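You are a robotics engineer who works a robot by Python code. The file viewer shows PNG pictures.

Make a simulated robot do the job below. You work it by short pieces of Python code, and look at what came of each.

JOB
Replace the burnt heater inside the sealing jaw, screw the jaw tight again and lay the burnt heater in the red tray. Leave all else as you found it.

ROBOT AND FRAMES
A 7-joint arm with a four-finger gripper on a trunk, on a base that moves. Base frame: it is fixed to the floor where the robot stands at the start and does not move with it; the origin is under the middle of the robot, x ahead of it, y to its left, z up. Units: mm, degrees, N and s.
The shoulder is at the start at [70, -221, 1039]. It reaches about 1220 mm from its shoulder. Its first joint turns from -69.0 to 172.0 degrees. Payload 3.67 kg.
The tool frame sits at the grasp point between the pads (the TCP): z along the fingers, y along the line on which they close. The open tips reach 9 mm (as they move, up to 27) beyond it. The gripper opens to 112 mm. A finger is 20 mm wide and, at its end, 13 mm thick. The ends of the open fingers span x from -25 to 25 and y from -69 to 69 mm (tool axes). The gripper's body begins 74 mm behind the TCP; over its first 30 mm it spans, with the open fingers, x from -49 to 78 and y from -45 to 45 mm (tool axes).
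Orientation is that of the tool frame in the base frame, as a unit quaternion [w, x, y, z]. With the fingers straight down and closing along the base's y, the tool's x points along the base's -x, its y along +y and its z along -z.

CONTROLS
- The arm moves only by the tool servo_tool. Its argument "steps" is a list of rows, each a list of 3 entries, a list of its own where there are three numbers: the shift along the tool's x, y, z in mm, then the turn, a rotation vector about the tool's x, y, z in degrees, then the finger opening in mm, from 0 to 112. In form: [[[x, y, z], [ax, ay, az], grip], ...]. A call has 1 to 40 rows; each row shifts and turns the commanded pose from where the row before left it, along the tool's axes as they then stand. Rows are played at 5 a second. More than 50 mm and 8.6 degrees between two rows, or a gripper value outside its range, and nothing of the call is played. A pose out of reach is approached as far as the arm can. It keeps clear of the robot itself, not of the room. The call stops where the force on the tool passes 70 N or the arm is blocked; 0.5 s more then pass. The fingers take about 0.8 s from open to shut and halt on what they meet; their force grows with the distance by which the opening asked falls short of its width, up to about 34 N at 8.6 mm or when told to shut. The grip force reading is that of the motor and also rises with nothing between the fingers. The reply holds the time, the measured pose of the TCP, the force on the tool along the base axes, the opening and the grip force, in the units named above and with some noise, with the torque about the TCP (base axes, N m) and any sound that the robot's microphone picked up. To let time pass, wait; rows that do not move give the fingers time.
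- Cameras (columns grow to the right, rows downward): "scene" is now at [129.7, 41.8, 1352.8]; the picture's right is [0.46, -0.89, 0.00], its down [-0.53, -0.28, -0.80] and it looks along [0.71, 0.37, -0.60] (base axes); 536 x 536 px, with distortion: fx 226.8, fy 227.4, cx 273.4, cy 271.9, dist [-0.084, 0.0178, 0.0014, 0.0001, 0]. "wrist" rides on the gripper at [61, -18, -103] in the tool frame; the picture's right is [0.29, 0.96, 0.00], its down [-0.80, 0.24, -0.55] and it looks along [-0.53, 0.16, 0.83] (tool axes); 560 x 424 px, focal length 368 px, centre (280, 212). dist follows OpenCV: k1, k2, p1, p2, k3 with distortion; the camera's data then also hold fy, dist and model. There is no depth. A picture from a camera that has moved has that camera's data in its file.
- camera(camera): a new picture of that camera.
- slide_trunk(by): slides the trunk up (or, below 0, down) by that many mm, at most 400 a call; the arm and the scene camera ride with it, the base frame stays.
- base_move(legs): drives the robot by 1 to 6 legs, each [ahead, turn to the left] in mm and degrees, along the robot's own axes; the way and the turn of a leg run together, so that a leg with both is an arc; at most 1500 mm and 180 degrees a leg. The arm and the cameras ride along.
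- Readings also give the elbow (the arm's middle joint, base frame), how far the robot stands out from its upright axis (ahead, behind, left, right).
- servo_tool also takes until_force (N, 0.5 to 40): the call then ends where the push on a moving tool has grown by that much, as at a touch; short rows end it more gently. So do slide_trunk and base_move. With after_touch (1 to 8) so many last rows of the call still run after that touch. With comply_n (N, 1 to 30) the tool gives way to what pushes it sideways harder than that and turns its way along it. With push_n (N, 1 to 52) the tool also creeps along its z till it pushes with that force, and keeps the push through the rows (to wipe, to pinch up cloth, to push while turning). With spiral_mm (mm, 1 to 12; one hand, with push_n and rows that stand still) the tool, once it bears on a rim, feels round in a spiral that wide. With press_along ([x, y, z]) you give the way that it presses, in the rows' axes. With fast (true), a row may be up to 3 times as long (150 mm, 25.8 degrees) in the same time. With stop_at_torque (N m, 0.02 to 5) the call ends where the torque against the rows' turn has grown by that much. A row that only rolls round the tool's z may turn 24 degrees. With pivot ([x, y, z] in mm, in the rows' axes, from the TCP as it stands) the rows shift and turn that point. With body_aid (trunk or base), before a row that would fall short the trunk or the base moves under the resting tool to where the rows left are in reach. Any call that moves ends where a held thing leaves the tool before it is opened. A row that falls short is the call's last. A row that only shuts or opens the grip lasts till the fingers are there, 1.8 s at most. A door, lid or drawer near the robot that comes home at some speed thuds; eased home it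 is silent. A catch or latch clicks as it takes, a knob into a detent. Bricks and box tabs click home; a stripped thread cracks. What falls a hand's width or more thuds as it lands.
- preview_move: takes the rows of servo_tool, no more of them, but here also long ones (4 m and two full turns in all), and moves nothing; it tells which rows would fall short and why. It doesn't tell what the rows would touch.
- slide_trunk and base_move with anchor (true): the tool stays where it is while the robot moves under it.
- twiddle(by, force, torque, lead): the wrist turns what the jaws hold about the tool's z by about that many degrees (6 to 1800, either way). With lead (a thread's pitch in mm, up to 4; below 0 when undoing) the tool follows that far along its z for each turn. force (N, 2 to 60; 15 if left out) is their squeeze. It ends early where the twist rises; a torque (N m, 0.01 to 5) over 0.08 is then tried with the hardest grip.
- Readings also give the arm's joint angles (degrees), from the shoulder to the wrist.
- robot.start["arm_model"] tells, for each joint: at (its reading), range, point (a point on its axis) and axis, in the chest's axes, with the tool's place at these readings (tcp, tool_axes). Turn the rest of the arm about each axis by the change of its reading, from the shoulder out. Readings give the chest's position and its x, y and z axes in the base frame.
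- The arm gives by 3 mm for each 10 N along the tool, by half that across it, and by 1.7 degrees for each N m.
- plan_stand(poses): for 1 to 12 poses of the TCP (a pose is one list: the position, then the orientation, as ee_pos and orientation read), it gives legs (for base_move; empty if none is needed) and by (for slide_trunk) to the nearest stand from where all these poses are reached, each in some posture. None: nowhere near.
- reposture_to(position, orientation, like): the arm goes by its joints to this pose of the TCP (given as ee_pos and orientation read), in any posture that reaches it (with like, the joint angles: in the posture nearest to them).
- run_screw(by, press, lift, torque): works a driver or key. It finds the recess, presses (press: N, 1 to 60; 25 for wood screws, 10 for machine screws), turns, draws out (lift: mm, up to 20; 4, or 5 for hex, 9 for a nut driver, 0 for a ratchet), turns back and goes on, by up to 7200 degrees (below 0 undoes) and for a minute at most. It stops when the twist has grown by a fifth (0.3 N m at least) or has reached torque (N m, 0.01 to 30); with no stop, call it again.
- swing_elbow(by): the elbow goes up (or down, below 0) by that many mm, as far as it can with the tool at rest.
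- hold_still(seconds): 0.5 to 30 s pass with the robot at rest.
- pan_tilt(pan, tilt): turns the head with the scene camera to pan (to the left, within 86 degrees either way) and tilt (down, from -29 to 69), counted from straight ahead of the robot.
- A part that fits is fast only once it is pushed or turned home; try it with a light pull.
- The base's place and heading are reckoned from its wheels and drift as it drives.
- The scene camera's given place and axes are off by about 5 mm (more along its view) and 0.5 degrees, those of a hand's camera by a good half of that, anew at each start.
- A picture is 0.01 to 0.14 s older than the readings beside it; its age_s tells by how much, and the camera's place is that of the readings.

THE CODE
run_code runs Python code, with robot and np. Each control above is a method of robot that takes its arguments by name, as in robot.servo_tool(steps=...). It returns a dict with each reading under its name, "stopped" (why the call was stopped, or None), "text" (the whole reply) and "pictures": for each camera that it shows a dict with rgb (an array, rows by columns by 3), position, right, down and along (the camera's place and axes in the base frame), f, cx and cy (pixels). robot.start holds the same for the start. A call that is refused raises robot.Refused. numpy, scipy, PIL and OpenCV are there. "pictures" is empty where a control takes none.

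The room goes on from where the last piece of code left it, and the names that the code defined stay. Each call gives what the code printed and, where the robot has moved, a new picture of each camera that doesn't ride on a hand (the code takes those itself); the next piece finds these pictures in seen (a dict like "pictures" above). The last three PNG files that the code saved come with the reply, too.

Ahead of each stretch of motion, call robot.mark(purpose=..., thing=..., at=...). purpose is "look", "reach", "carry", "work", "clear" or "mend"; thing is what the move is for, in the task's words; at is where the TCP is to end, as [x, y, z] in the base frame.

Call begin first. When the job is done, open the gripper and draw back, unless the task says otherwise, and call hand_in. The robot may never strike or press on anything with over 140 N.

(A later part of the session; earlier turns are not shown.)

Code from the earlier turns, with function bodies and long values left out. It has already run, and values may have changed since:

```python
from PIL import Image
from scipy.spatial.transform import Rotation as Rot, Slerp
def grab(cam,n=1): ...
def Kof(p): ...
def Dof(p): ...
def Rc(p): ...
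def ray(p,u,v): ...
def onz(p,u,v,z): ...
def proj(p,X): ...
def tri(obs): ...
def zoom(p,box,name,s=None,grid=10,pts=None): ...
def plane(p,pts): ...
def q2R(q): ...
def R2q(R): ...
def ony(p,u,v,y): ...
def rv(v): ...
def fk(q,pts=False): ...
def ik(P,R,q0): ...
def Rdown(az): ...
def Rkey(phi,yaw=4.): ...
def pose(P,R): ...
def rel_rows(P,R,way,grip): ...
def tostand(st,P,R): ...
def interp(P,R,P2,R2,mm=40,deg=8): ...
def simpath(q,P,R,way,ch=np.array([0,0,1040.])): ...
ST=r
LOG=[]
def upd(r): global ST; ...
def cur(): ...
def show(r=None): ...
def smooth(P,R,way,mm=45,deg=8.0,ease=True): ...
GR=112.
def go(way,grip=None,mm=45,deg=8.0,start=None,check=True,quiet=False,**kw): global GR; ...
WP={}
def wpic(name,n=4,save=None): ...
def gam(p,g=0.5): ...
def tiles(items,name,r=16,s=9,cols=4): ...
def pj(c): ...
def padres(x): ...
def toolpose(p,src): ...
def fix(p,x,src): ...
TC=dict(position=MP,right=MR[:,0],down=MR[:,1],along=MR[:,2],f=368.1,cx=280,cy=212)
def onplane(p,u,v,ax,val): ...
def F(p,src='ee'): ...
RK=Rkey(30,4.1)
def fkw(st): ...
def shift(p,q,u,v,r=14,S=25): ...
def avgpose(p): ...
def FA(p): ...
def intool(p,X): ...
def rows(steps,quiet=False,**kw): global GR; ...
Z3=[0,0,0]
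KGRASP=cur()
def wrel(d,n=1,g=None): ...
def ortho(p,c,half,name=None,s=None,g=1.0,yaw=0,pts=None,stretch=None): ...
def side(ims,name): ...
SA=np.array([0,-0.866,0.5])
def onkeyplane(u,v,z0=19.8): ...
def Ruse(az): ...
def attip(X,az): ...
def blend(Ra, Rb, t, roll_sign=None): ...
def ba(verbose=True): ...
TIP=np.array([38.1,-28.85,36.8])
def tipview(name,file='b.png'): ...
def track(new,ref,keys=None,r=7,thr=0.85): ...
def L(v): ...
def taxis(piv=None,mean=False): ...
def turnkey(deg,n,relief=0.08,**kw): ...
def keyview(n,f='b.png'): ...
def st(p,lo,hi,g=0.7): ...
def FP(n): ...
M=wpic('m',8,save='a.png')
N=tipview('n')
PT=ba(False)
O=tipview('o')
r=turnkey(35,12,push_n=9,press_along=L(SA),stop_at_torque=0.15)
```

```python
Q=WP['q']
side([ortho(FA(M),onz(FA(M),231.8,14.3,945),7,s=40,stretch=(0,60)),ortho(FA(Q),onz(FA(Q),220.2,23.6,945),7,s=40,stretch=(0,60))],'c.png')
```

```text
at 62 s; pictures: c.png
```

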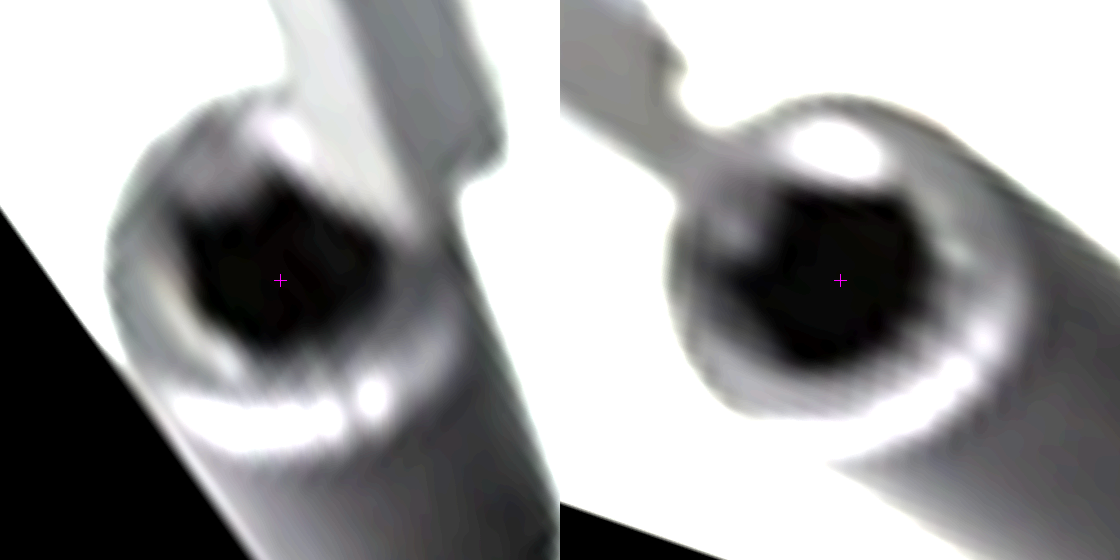

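```python
P,R=cur();P2,R2=KGRASP[0]+[0,0,16],RK
way=[(P+[0,-3,18],R)]+[(P+(P2-P)*t+[0,0,h],blend(R,R2,tt,+1)) for t,tt,h in [(.3,.3,50),(.65,.68,70),(.96,.98,35),(1,1,0)]]
print([(p+r@TIP).round(0) for p,r in smooth(P,R,way)][::3])
robot.mark(purpose='carry',thing='hex key back to its rest',at=L(KGRASP[0]))
go(way)
U=wpic('u',6,save='a.png')
```

```text
[array([648., 384., 968.]), array([641., 366., 989.]), array([ 635.,  341., 1005.]), array([ 635.,  314., 1015.]), array([ 645.,  283., 1023.]), array([ 656.,  246., 1026.]), array([ 663.,  202., 1024.]), array([ 664.,  152., 1019.]), array([ 657.,   97., 1005.]), array([642.,  41., 975.]), array([623.,  -6., 914.])]
t 68.1 stop None P [576.5  27.8 929.8] az -86.3 z [0.506, 0.031, -0.862] F [-0.2, -0.8, -0.2] M [-0.01, -0.03, -0.02] w 5.8 32.6 q [120.6, 76.0, 53.6, 123.9, 78.0, 53.2, 118.6] elb [24.6, -158.9, 1199.3]
at 68 s; pictures: scene, a.png
```

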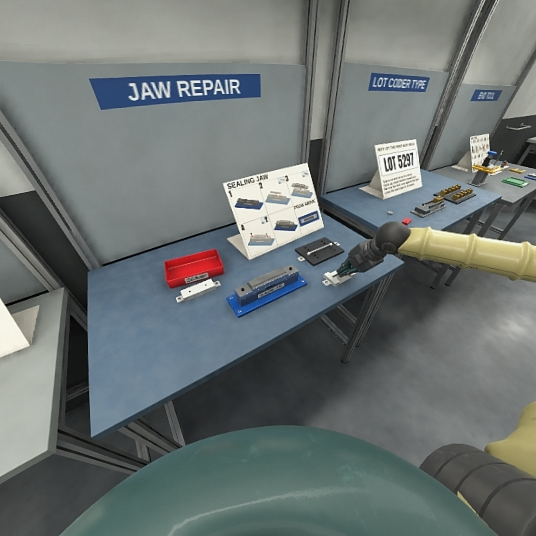

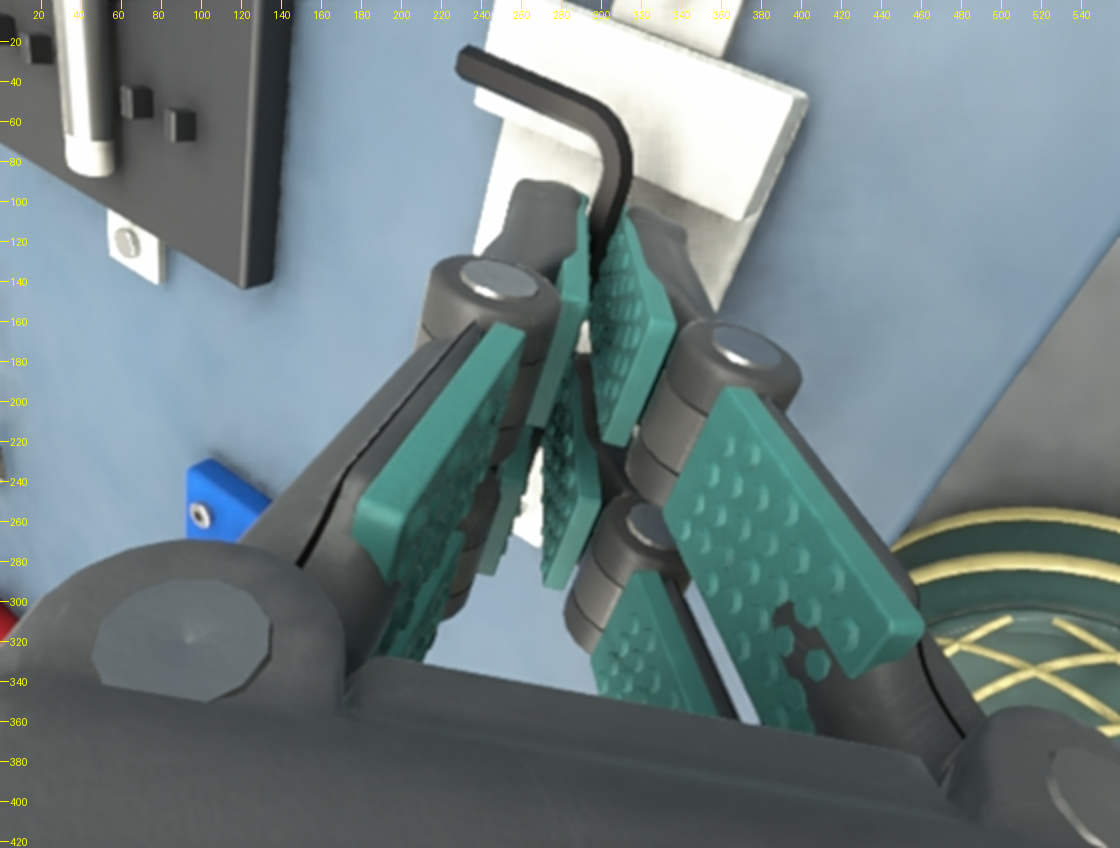

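```python
rows(wrel([0.4,1.2,-9],2)+wrel([0,0,-8],5),until_force=3)
U2=wpic('u2',4);zoom(U2,(200,0,400,200),'a.png',s=4,pts=[(358,110.7),(213,44.5)])
for uv in [(226.5,77.5),(279,152.5)]:
    X=onz(FP('b'),*uv,938.8);print(X,rv([0,0,-4.2])@(X-PT['s2']))
for k in ('lidRf','lidRn'): print(rv([0,0,-4.2])@(PT[k]-PT['s2']))
print(PT['s1']-PT['s2'])
```

```text
t 70.3 stop stopped in row 7: the force on the tool changed by as much as was asked; the commanded pose now lies on the row's line, as far along as the tool got P [576.5  29.6 914.5] az -86.3 z [0.504, 0.033, -0.863] F [-1.0, -0.6, 0.3] M [0.02, 0.02, 0.01] w 5.8 32.7 q [117.8, 76.0, 54.6, 124.1, 76.0, 52.3, 119.6] elb [27.0, -159.7, 1194.7]
    {'stopped in row 7': "the force on the tool changed by as much as was asked; the commanded pose now lies on the row's line, as far along as the tool got"}
[678.93 232.12 938.8 ] [19.4  23.81 -6.11]
[639.95 229.1  938.8 ] [-19.7   23.66  -6.11]
[ 19.76 -20.15  -5.71]
[-19.71 -20.08  -5.82]
[-13.29 179.62  -0.75]
at 70 s; pictures: scene, a.png
```

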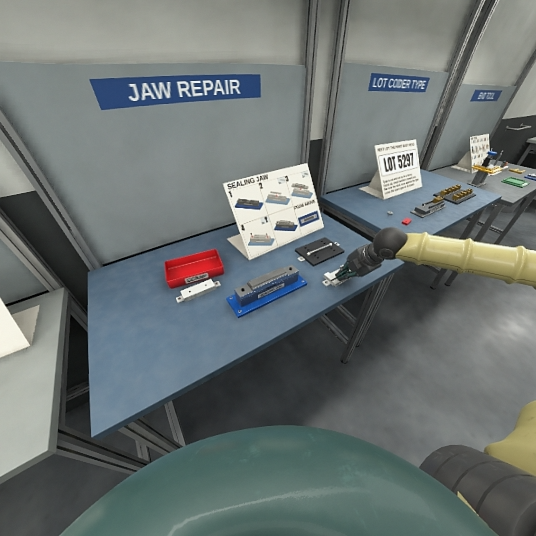

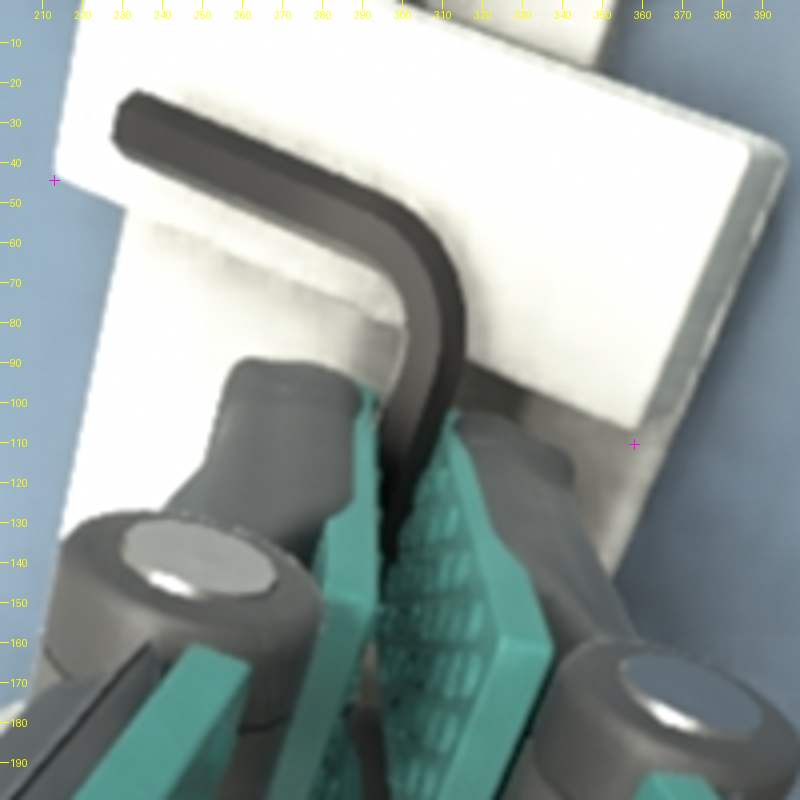

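```python
KPUT=cur()
robot.mark(purpose='clear',thing='hex key',at=L(KPUT[0]-KPUT[1][:,2]*14))
rows([[Z3,Z3,12],[[0,0,-4],Z3,12],[[0,0,-10],Z3,12]])
U3=wpic('u3',4);zoom(U3,(200,0,400,200),'b.png',s=4)
PIN=np.array([18,0,24.])
def atpin(X,az,pin=None):
    R=Rdown(az);return np.array(X,float)-R@(PIN if pin is None else pin),R
P2,R2=atpin(PT['s2']+[0,0,9],9)
robot.mark(purpose='reach',thing='right screw',at=L(P2-[0,0,11]))
P,R=cur()
go([(P+[-8,0,25],R),([600,120,1000],Rdown(-35)@rv([10,0,0])),(P2+[-3,-8,12],Rdown(5)),(P2,R2)],grip=16)
V=wpic('v',8);zoom(gam(V,.7),(220,40,400,220),'a.png',pts=list(proj(TC,[[18,0,33],[18,0,21]]))+list(proj(FA(V),PT['s2'])))
```

```text
t 71.5 stop None P [569.6  31.  927.5] az -86.3 z [0.506, 0.031, -0.862] F [0.7, 0.6, 0.3] M [0.02, -0.05, 0.0] w 12.1 0.1 q [119.0, 77.0, 55.0, 125.0, 76.9, 53.6, 119.1] elb [18.7, -158.3, 1193.6]
t 74.8 stop None P [642.7 202.  974.4] az 9.3 z [-0.008, 0.003, -1.0] F [0.5, 0.3, 0.5] M [-0.01, 0.06, 0.01] w 15.8 0.0 q [117.2, 45.3, 62.3, 112.5, 105.2, 76.5, 32.7] elb [273.3, -84.6, 1300.6]
at 75 s; pictures: scene, b.png, a.png
```

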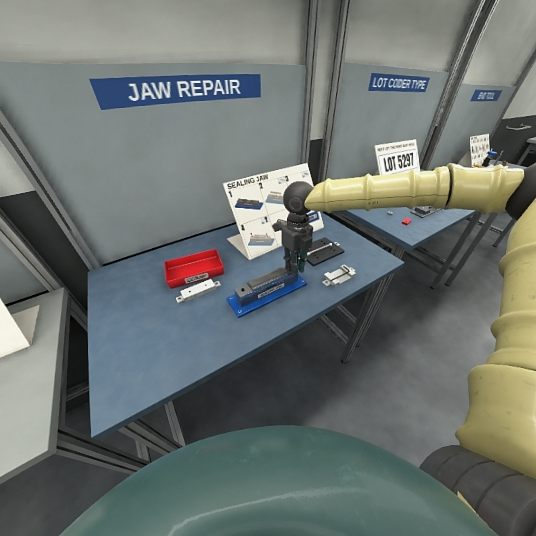

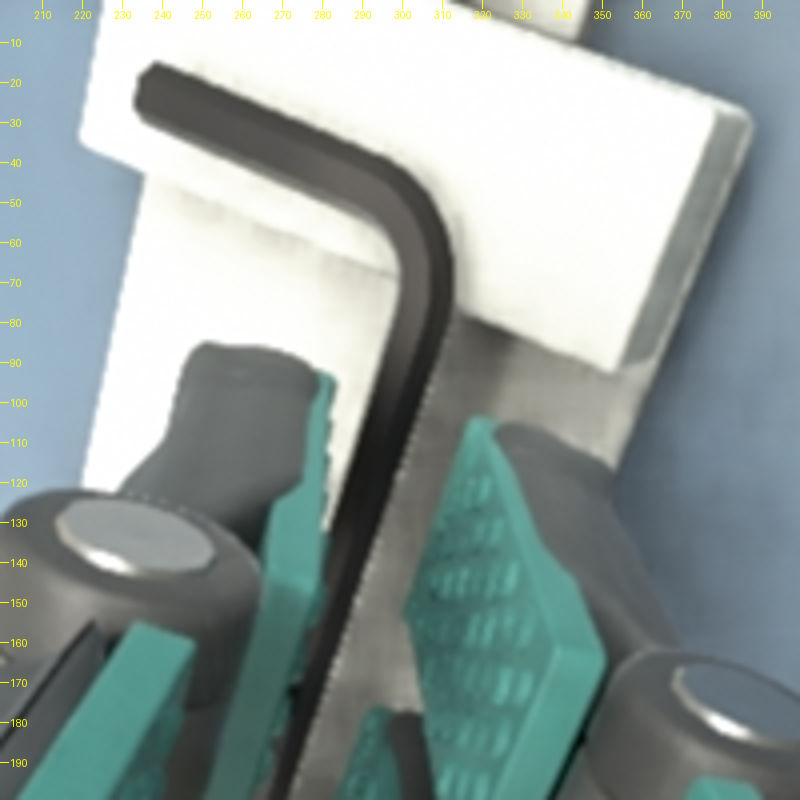

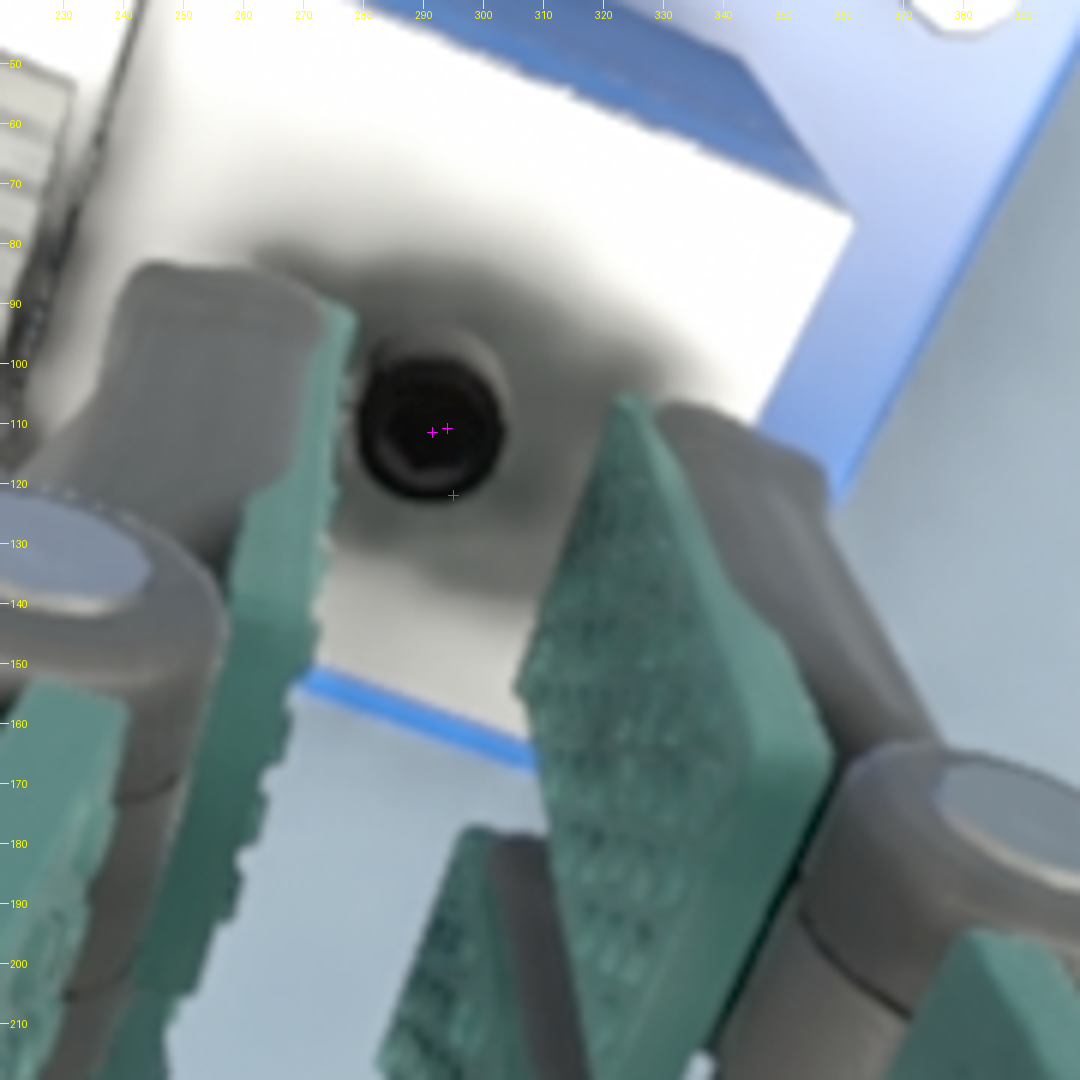

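```python
CMD=[np.array([643.2,202.1,976.5]),Rdown(9.1)]
def integ(steps,piv=None):
    P,R=CMD;pv=np.zeros(3) if piv is None else np.array(piv,float)
    for s in steps:
        X=P+R@pv+R@np.array(s[0]);R=R@rv(s[1]);P=X-R@pv
    return [P,R]
def rows(steps,quiet=False,**kw):
    global GR,CMD
    steps=[[L(s[0]),L(s[1]),float(s[2])] for s in steps]
    r=upd(robot.servo_tool(steps=steps,**kw));GR=steps[-1][2]
    P,R=cur();Fw=np.array(r['wrist_force']);Ft=R.T@Fw;est=P-R@(Ft*[.15,.15,.3])
    if r['stopped'] or 'push_n' in kw or 'comply_n' in kw: CMD=[est,R]
    else:
        Pc,Rc_=integ(steps,kw.get('pivot'))
        CMD=[Pc+0.2*(est-Pc),Rc_@Rot.from_rotvec(0.2*Rot.from_matrix(Rc_.T@R).as_rotvec()).as_matrix()]
    if not quiet: show();print('    err',P-CMD[0])
    ex={k:v for k,v in r.items() if k not in robot.start and not k.startswith(('joints allow','stopped')) and not(quiet and k=='mean force')}
    if ex: print('   ',ex)
    return r
def go(way,grip=None,mm=45,deg=8.0,check=True,quiet=False,settle=0,**kw):
    path=smooth(*CMD,way,mm,deg);g=GR if grip is None else grip
    st_=rel_rows(*CMD,path,g);st_+=[[Z3,Z3,g]]*settle
    for i in range(0,len(st_),40):
        if check:
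            t=robot.preview_move(steps=st_[i:i+40])['text']
            if 'every row' not in t: raise RuntimeError(t)
        r=rows(st_[i:i+40],quiet=quiet,**kw)
        if r['stopped']: break
    return r
def wrel(d,n=1,g=None): return [[CMD[1].T@np.array(d,float)/n,Z3,GR if g is None else g]]*n
print(onplane(TC,291.3,111,2,29.4))
tgt=atpin([661.2,206.9,942.3],9)[0]
rows(wrel(tgt-CMD[0],3),until_force=4)
def pinview(n,f='a.png',c=(18,0,21)):
    p=wpic(n,6);u,v=proj(TC,c)[0];zoom(gam(p,.7),(u-70,v-60,u+70,v+60),f,s=7,pts=[(u,v)]);return p
V2=pinview('v2')
rows([[Z3,Z3,2]])
V3=pinview('v3','b.png')
```

```text
[18.78 -1.41 29.4 ]
t 76.2 stop stopped in row 3: the force on the tool changed by as much as was asked; the commanded pose now lies on the row's line, as far along as the tool got P [643.5 204.7 966.6] az 9.2 z [-0.006, 0.002, -1.0] F [1.0, 1.6, 1.0] M [-0.03, -0.03, 0.01] w 15.8 0.1 q [116.7, 45.1, 62.0, 112.7, 104.6, 75.7, 33.1] elb [276.1, -81.8, 1297.4]
    err [0.15 0.24 0.3 ]
t 76.8 stop None P [642.3 205.2 965.8] az 9.1 z [-0.006, 0.002, -1.0] F [0.1, -3.8, 1.2] M [-0.06, 0.03, -0.02] w 8.9 33.0 q [116.7, 45.1, 62.0, 112.6, 104.6, 75.7, 33.1] elb [276.1, -81.8, 1297.4]
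    err [-0.84  0.48 -0.33]
    {'mean force': [-0.08, -1.76, 1.42]}
at 77 s; pictures: scene, a.png, b.png
```

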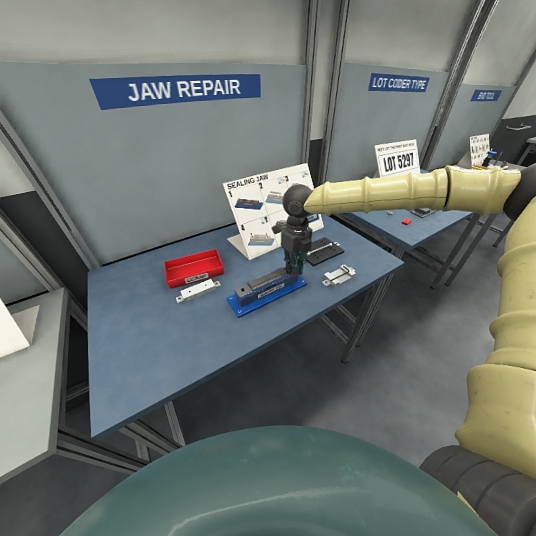

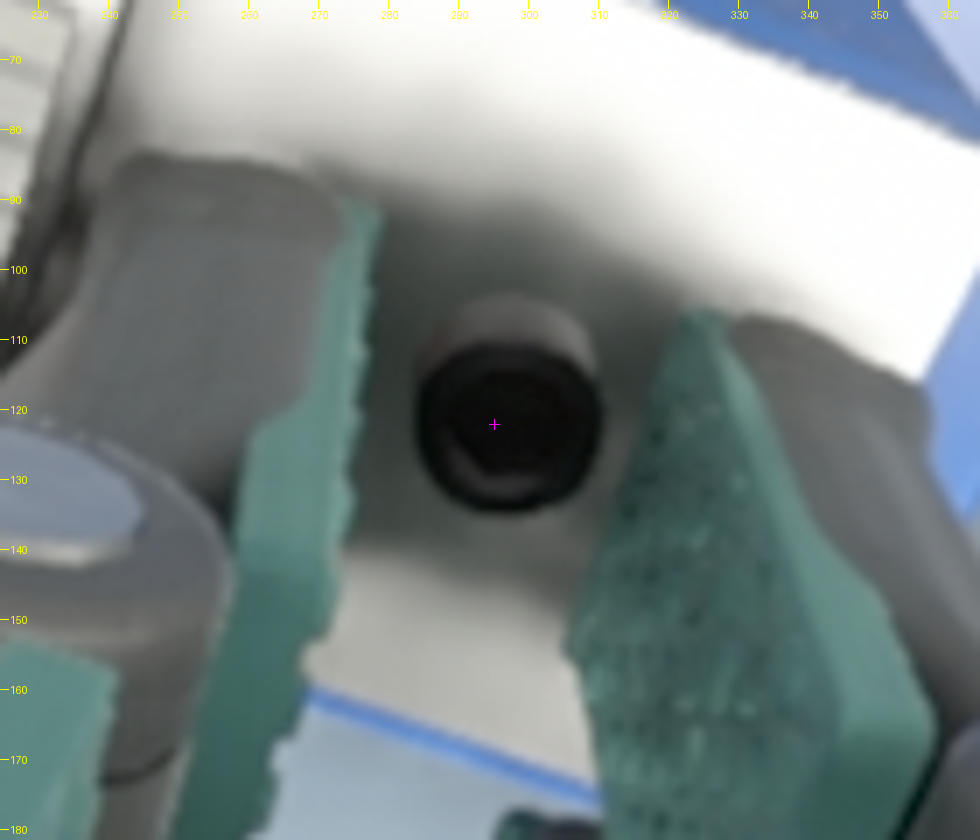

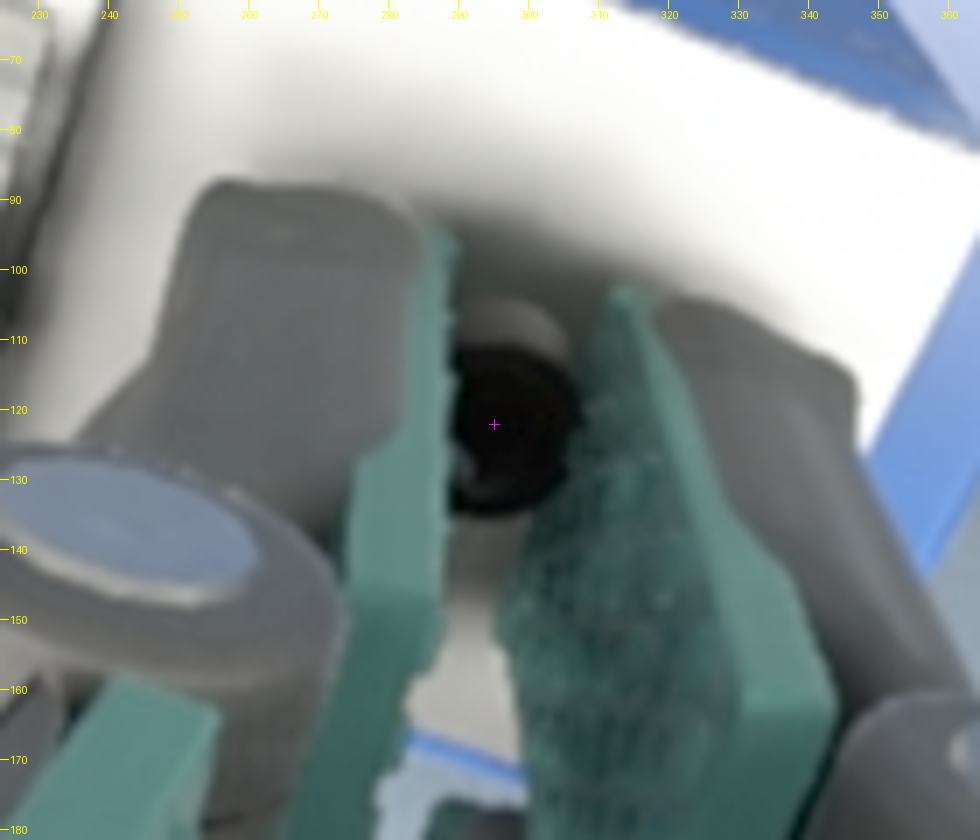

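```python
robot.mark(purpose='work',thing='right screw, running it out',at=L(atpin([661.2,206.9,951],94)[0]))
try:
    rows([[[0,0,-0.25],[0,0,-21.25],2]]*4,pivot=L(PIN))
except robot.Refused as e:
    print('refused',e)
print(taxis(PIN))
V4=pinview('v4')
```

```text
refused row 1 steps farther than a row can; nothing moved
[0.03 0.05 0.05]
at 77 s; pictures: scene, a.png
```

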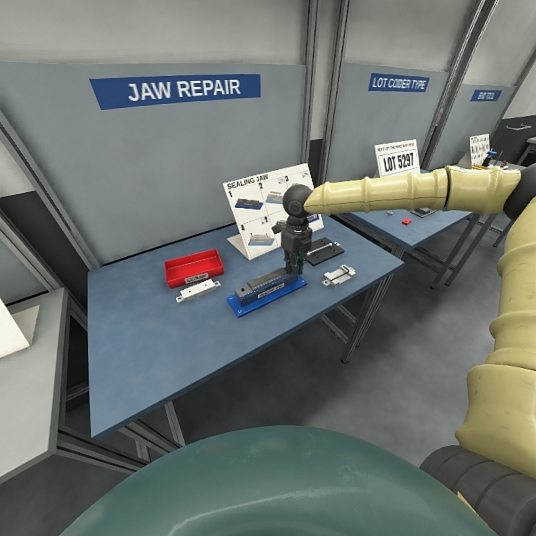

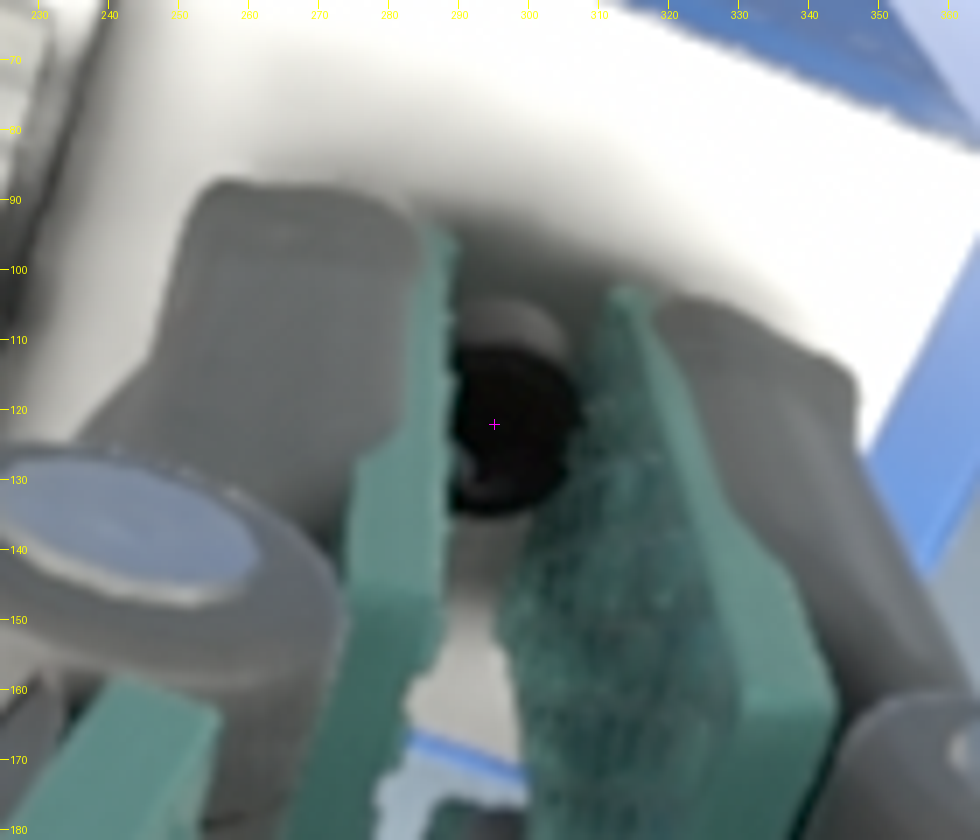

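```python
STK=np.array([10,19,22,22,22,22,22,20,11.]);print(STK.sum())
rows([[[0,0,-0.12],[0,0,-a],2] for a in STK],pivot=L(PIN),fast=True)
print(taxis(PIN))
V4=pinview('v4')
```

```text
170.0
t 79.0 stop None P [677.4 205.9 967.6] az 179.5 z [-0.004, -0.004, -1.0] F [-1.5, -4.3, -0.7] M [-0.07, -0.03, 0.06] w 8.9 33.8 q [107.8, 44.2, 72.8, 107.9, 100.6, 82.3, -137.3] elb [304.8, -84.2, 1248.8]
    err [-1.25 -1.26  0.44]
[ 0.03 -0.05 -0.02]
at 79 s; pictures: scene, a.png
```

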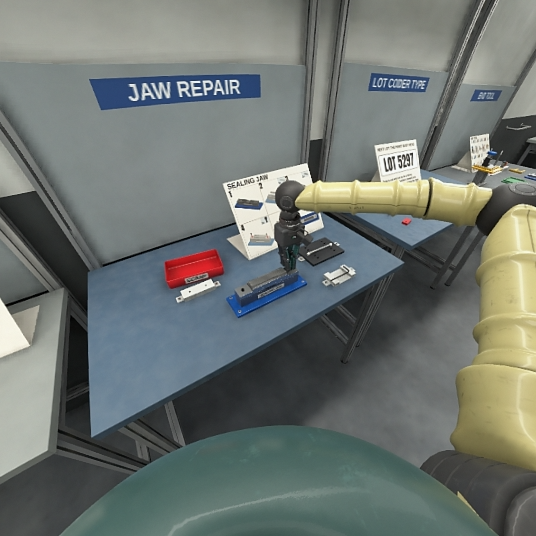

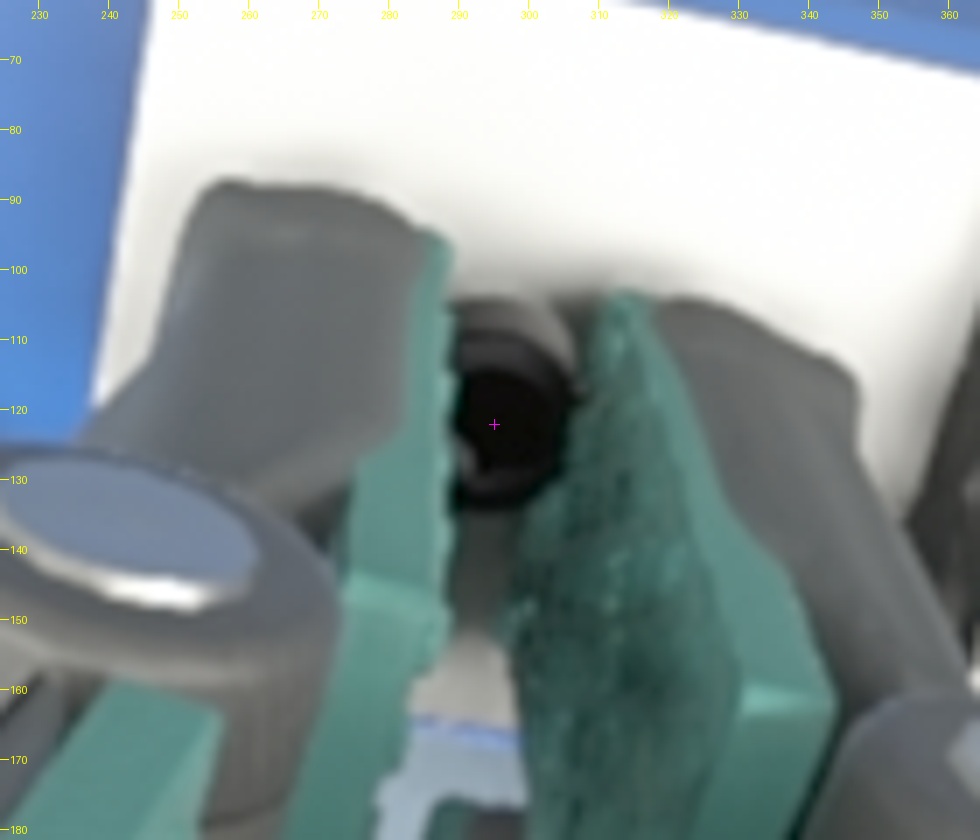

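```python
HIST=[]
def stroke(sign,rise,back,pin,g=3,op=14,tag='',stk=None,**kw):
    # sign -1 undoes. Starts shut at a stroke's end: opens, goes back, shuts, turns.
    stk=STK if stk is None else stk;n=len(stk)
    F0=np.array(ST['wrist_force']);F0[2]=0;adj=CMD[1].T@np.clip(F0*0.05,-.5,.5)
    s_=[[Z3,Z3,op]]+[[np.array([0,0,back/n])+(adj if i==0 else 0),[0,0,-sign*a],op] for i,a in enumerate(stk)]+[[Z3,Z3,op],[Z3,Z3,g]]
    r=rows(s_,pivot=L(pin),fast=True,quiet=True)
    if r['stopped']: show();return None
    F1=np.array(r['wrist_force']);w1=r['width'];a=grab('wrist');a['st']=LOG[-1]
    adj=CMD[1].T@np.clip(F1*[.05,.05,0],-.5,.5)
    r=rows([[np.array([0,0,-rise/n])+(adj if i==0 else 0),[0,0,sign*a_],g] for i,a_ in enumerate(stk)],pivot=L(pin),fast=True,quiet=True,**kw)
    b=grab('wrist');b['st']=LOG[-1];HIST.append((tag,a,b));P,R=cur()
    print(tag,'t',r['t'],'F1',F1,'F2',r['wrist_force'],'Tz %.2f'%taxis(pin)[2],'w',w1,r['width'],r['grip_force'],'pin',P+R@pin,'cmd',CMD[0]+CMD[1]@pin,'az %.0f'%np.degrees(np.arctan2(R[1,0],R[0,0])),r['stopped'] or '')
    return r
for i in range(6):
    r=stroke(-1,1.2,0.82 if i else 0.3,PIN,tag='s2u%d'%(i+2))
    if r is None or r['stopped'] or np.linalg.norm(r['wrist_force'])>15 or r['width']<8: break
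def histview(k=4,c=(18,0,21),f='a.png'):
    u,v=proj(TC,c)[0];tiles([(gam(h[j],.6),u,v) for j in (1,2) for h in HIST[-k:]],f,r=36,s=4,cols=k)
histview()
```

```text
s2u2 t 84.5 F1 [-1.  -4.7  0.3] F2 [-1.4, -4.9, 1.1] Tz 0.02 w 9.7 9.0 22.2 pin [659.51 207.66 946.27] cmd [660.24 207.44 944.61] az 179 
s2u3 t 90.2 F1 [-0.1  0.1 -0.3] F2 [-2.1, -0.7, 1.1] Tz 0.05 w 9.0 9.0 19.9 pin [659.71 206.29 945.74] cmd [660.17 206.9  945.27] az 179 
s2u4 t 95.3 F1 [ 1.1 -3.2  1.3] F2 [-4.7, -0.9, 1.2] Tz -0.03 w 9.0 9.0 20.0 pin [660.51 206.91 945.34] cmd [660.5  206.74 945.44] az 180 
s2u5 t 101.5 F1 [-0.2 -0.1  1.3] F2 [9.3, 1.9, 0.5] Tz 0.03 w 9.0 9.0 19.8 pin [660.9  206.62 945.73] cmd [659.77 206.68 945.92] az 179 
s2u6 t 107.4 F1 [-1.  -1.3  0.1] F2 [-1.2, -3.7, -2.5] Tz 0.01 w 9.4 9.4 22.9 pin [660.35 205.78 942.74] cmd [660.42 206.69 945.45] az 180 
s2u7 t 113.4 F1 [ 1.5 -2.6  0. ] F2 [2.8, -4.0, 1.9] Tz 0.01 w 9.4 9.4 22.3 pin [660.15 206.32 944.14] cmd [660.18 206.52 945.38] az 179
at 113 s; pictures: scene, t.png, a.png
```

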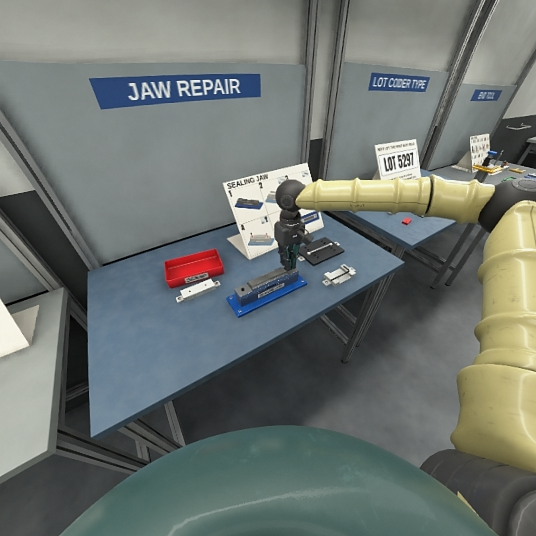

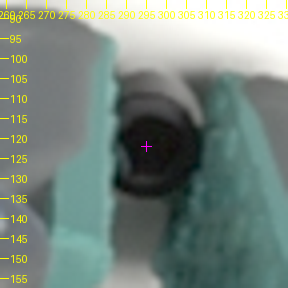

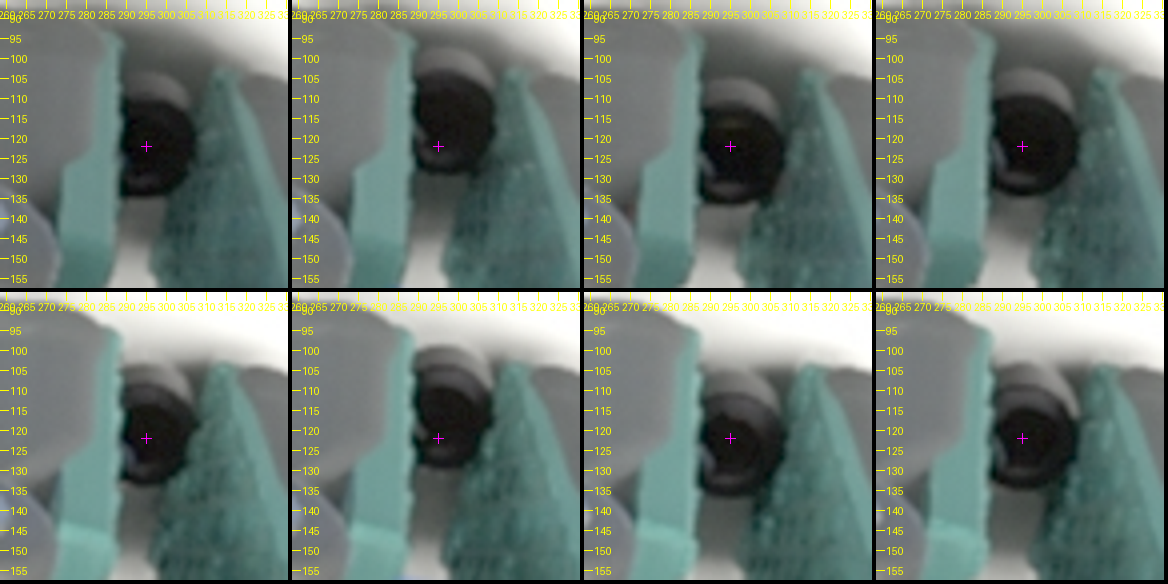

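```python
side([Image.fromarray(p['rgb'][:260,170:450]).resize((560,520),Image.BICUBIC) for p in (V3,HIST[-1][1])],'a.png')
side([Image.fromarray(p['rgb'][:260,170:450]).resize((560,520),Image.BICUBIC) for p in (V4,HIST[-1][2])],'b.png')
def headv(p,u=295,v0=120):
    g=p['rgb'][:,u-2:u+3].mean((1,2));v=np.arange(v0,v0+26);d=g[v+1]-g[v];i=d.argmax();return v[i]+.5+.5*(d[i-1]-d[i+1])/(d[i-1]-2*d[i]+d[i+1])
def rise(ref,p,X):
    u,v=proj(FA(ref),X)[0];d,sc=shift(ref,p,u,v,r=9,S=22);return (headv(p)-headv(ref)),d,sc
for h in HIST: print(h[0],rise(V3,h[1],PT['lidRf']),rise(V4,h[2],PT['lidRn']))
```

```text
s2u2 (np.float64(-2.2045882107023544), array([ 0.32, -2.92]), np.float32(0.9646689)) (np.float64(-1.9317343735714587), array([ 0.2 , -2.26]), np.float32(0.9943987))
s2u3 (np.float64(-2.1446594132339953), array([-0.92, -2.22]), np.float32(0.98784155)) (np.float64(-1.7805213389825667), array([ 0.7 , -2.05]), np.float32(0.994981))
s2u4 (np.float64(-0.5007713287835429), array([-1.33, -1.53]), np.float32(0.96146184)) (np.float64(-0.49292433973829475), array([ 0.66, -1.53]), np.float32(0.98826146))
s2u5 (np.float64(-6.362230537435039), array([ 1.56, -7.67]), np.float32(0.9611651)) (np.float64(-4.935495747579267), array([ 1.76, -6.81]), np.float32(0.995261))
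s2u6 (np.float64(1.509179204158329), array([ 0.13, -0.89]), np.float32(0.98384565)) (np.float64(2.439515721362852), array([ 0.1 , -1.02]), np.float32(0.9983307))
s2u7 (np.float64(-0.7454416160179562), array([-0.02, -3.8 ]), np.float32(0.98027515)) (np.float64(0.4857733971825837), array([ 0.4 , -2.62]), np.float32(0.9890237))
at 113 s; pictures: a.png, b.png
```

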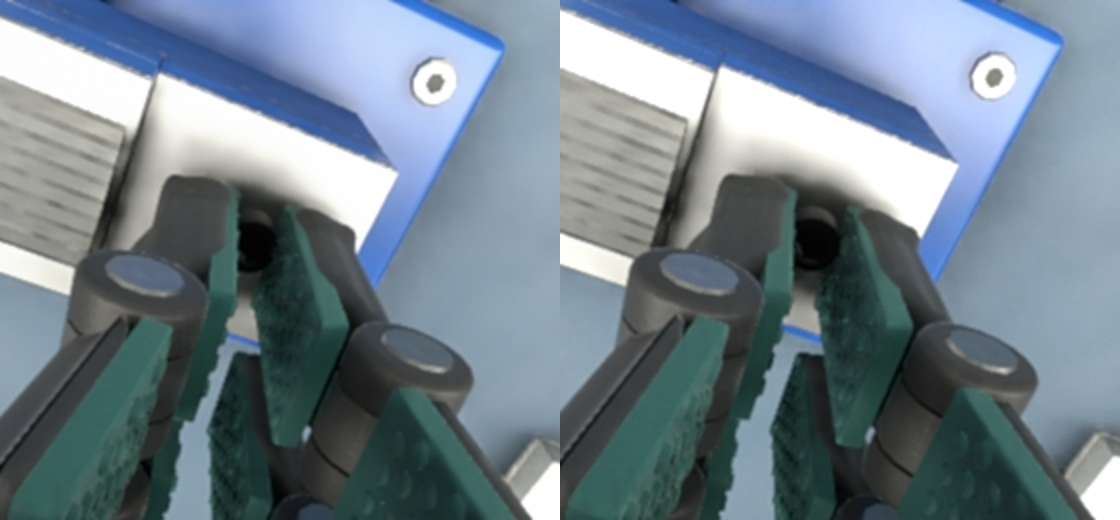

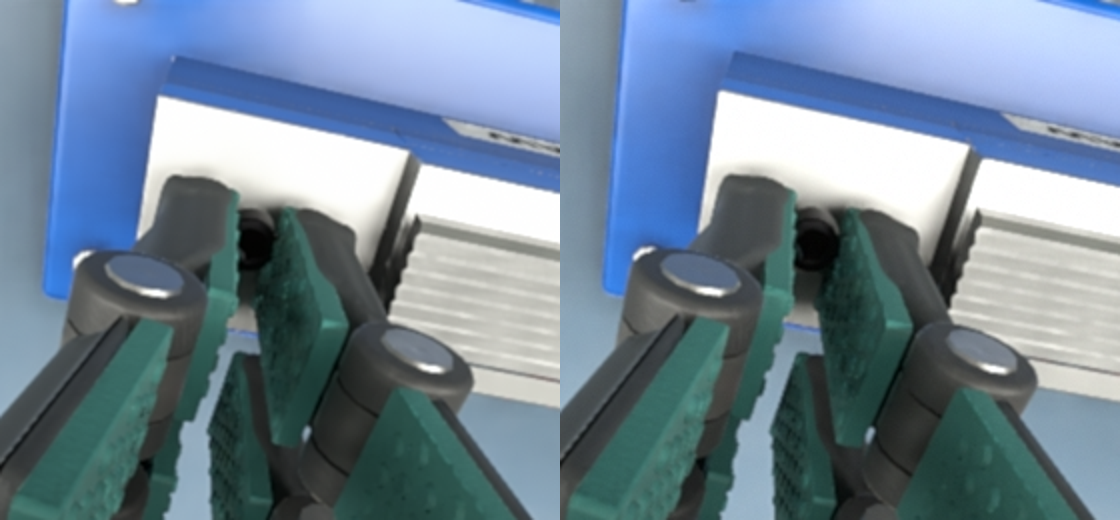

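```python
def hgt(refs,h):
    a=rise(refs[0],h[1],refs[2]);b=rise(refs[1],h[2],refs[3]);return a[0]-a[1][1]*0.92,b[0]-b[1][1]*0.92
REF2=(V3,V4,PT['lidRf'],PT['lidRn'])
n2=7
def undo(tag,n0,nmax,refs,z0,pin):
    n=n0
    while n<nmax:
        back=(CMD[0]+CMD[1]@pin)[2]-(z0+0.378*n)
        r=stroke(-1,2.2,float(np.clip(back,-1,3)),pin,tag=tag+str(n+1));n+=1
        if r is None or r['stopped'] or np.linalg.norm(r['wrist_force'])>16 or r['width']<8: break
        a,b=hgt(refs,HIST[-1]);print('     rise px %.1f %.1f'%(a,b))
        if b-a>1.4: break
    return n
n2=undo('s2u',n2,15,REF2,943.2,PIN)
histview()
```

```text
s2u8 t 119.6 F1 [ 2.9 -2.6 -0.1] F2 [-0.5, 0.0, -0.2] Tz -0.00 w 10.0 10.0 20.6 pin [660.06 205.98 950.61] cmd [660.75 206.33 948.35] az 179 
     rise px 2.5 7.1
at 120 s; pictures: scene, t.png, a.png
```

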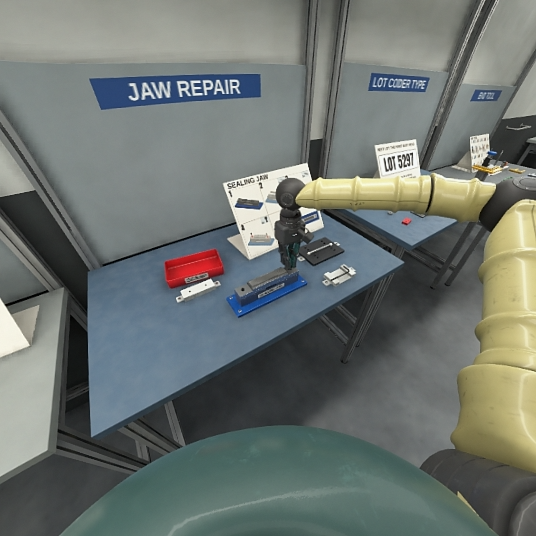

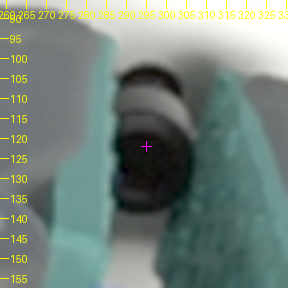

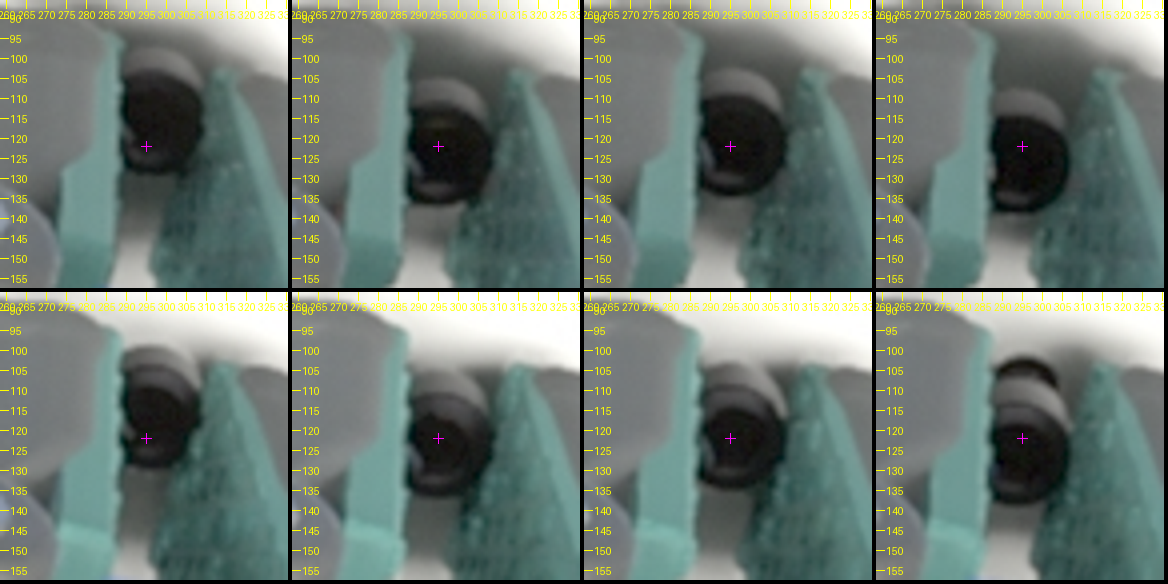

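```python
robot.mark(purpose='clear',thing='right screw, left standing in the cover',at=L(cur()[0]+[0,0,8]))
rows(wrel([0,0,-2.5],2),quiet=True)
rows([[Z3,Z3,16]])
X1=pinview('x1')
```

```text
t 121.0 stop None P [677.2 205.3 970.1] az 179.3 z [-0.004, -0.002, -1.0] F [-0.1, -0.3, 0.0] M [-0.03, 0.0, -0.03] w 16.0 0.1 q [109.5, 44.1, 70.8, 107.9, 101.8, 81.0, -137.6] elb [298.0, -82.6, 1262.4]
    err [-1.15 -0.48  0.3 ]
    {'mean force': [-0.07, 0.42, -0.1]}
at 121 s; pictures: scene, a.png
```

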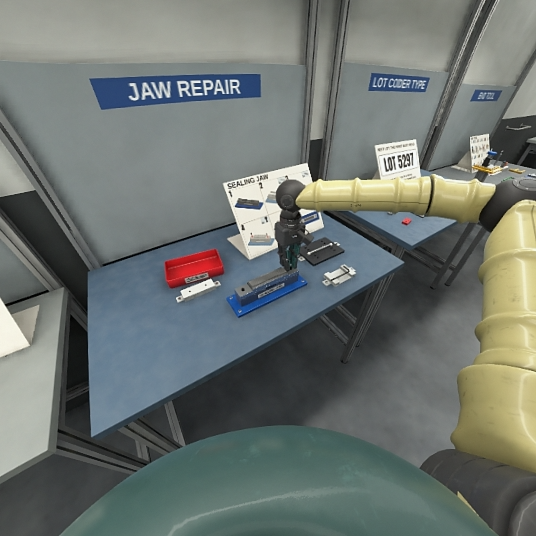

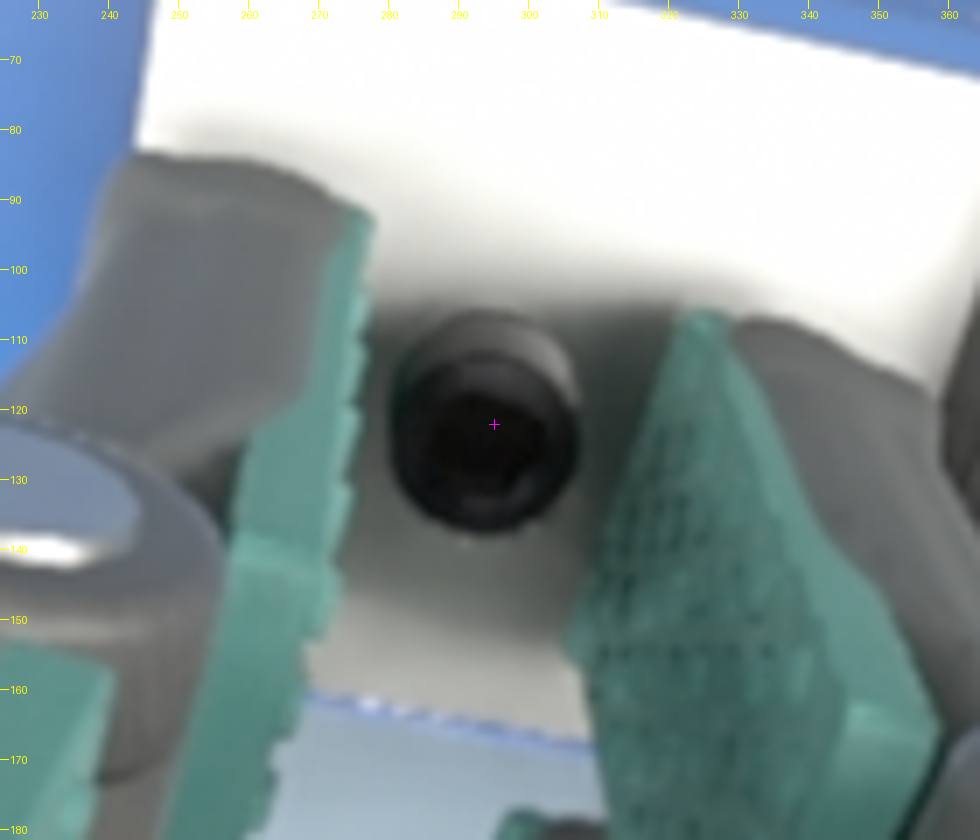

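```python
PIN1=np.array([-18,0,24.])
S1X=np.array([647.6,386.4,944.3])
P2,R2=atpin(S1X+[0,0,8],9,PIN1)
robot.mark(purpose='reach',thing='left screw',at=L(P2-[0,0,10]))
P,R=CMD
go([(P+[0,0,16],R),([672,300,1000],Rdown(95)),(P2+[0,-3,10],Rdown(14)),(P2,R2)],grip=16)
Y=wpic('y',8);zoom(gam(Y,.7),(170,110,370,290),'a.png',pts=list(proj(TC,[[-18,0,32],[-18,0,21]]))+list(proj(FA(Y),PT['s1'])))
```

```text
t 126.1 stop None P [665.4 390.6 977.1] az 8.8 z [-0.002, -0.0, -1.0] F [1.0, 0.1, 0.3] M [0.0, 0.02, -0.01] w 16.0 0.1 q [121.9, 24.8, 59.3, 112.2, 112.8, 66.2, 46.8] elb [387.0, 42.1, 1380.7]
    err [0.05 1.11 0.66]
at 126 s; pictures: scene, a.png
```

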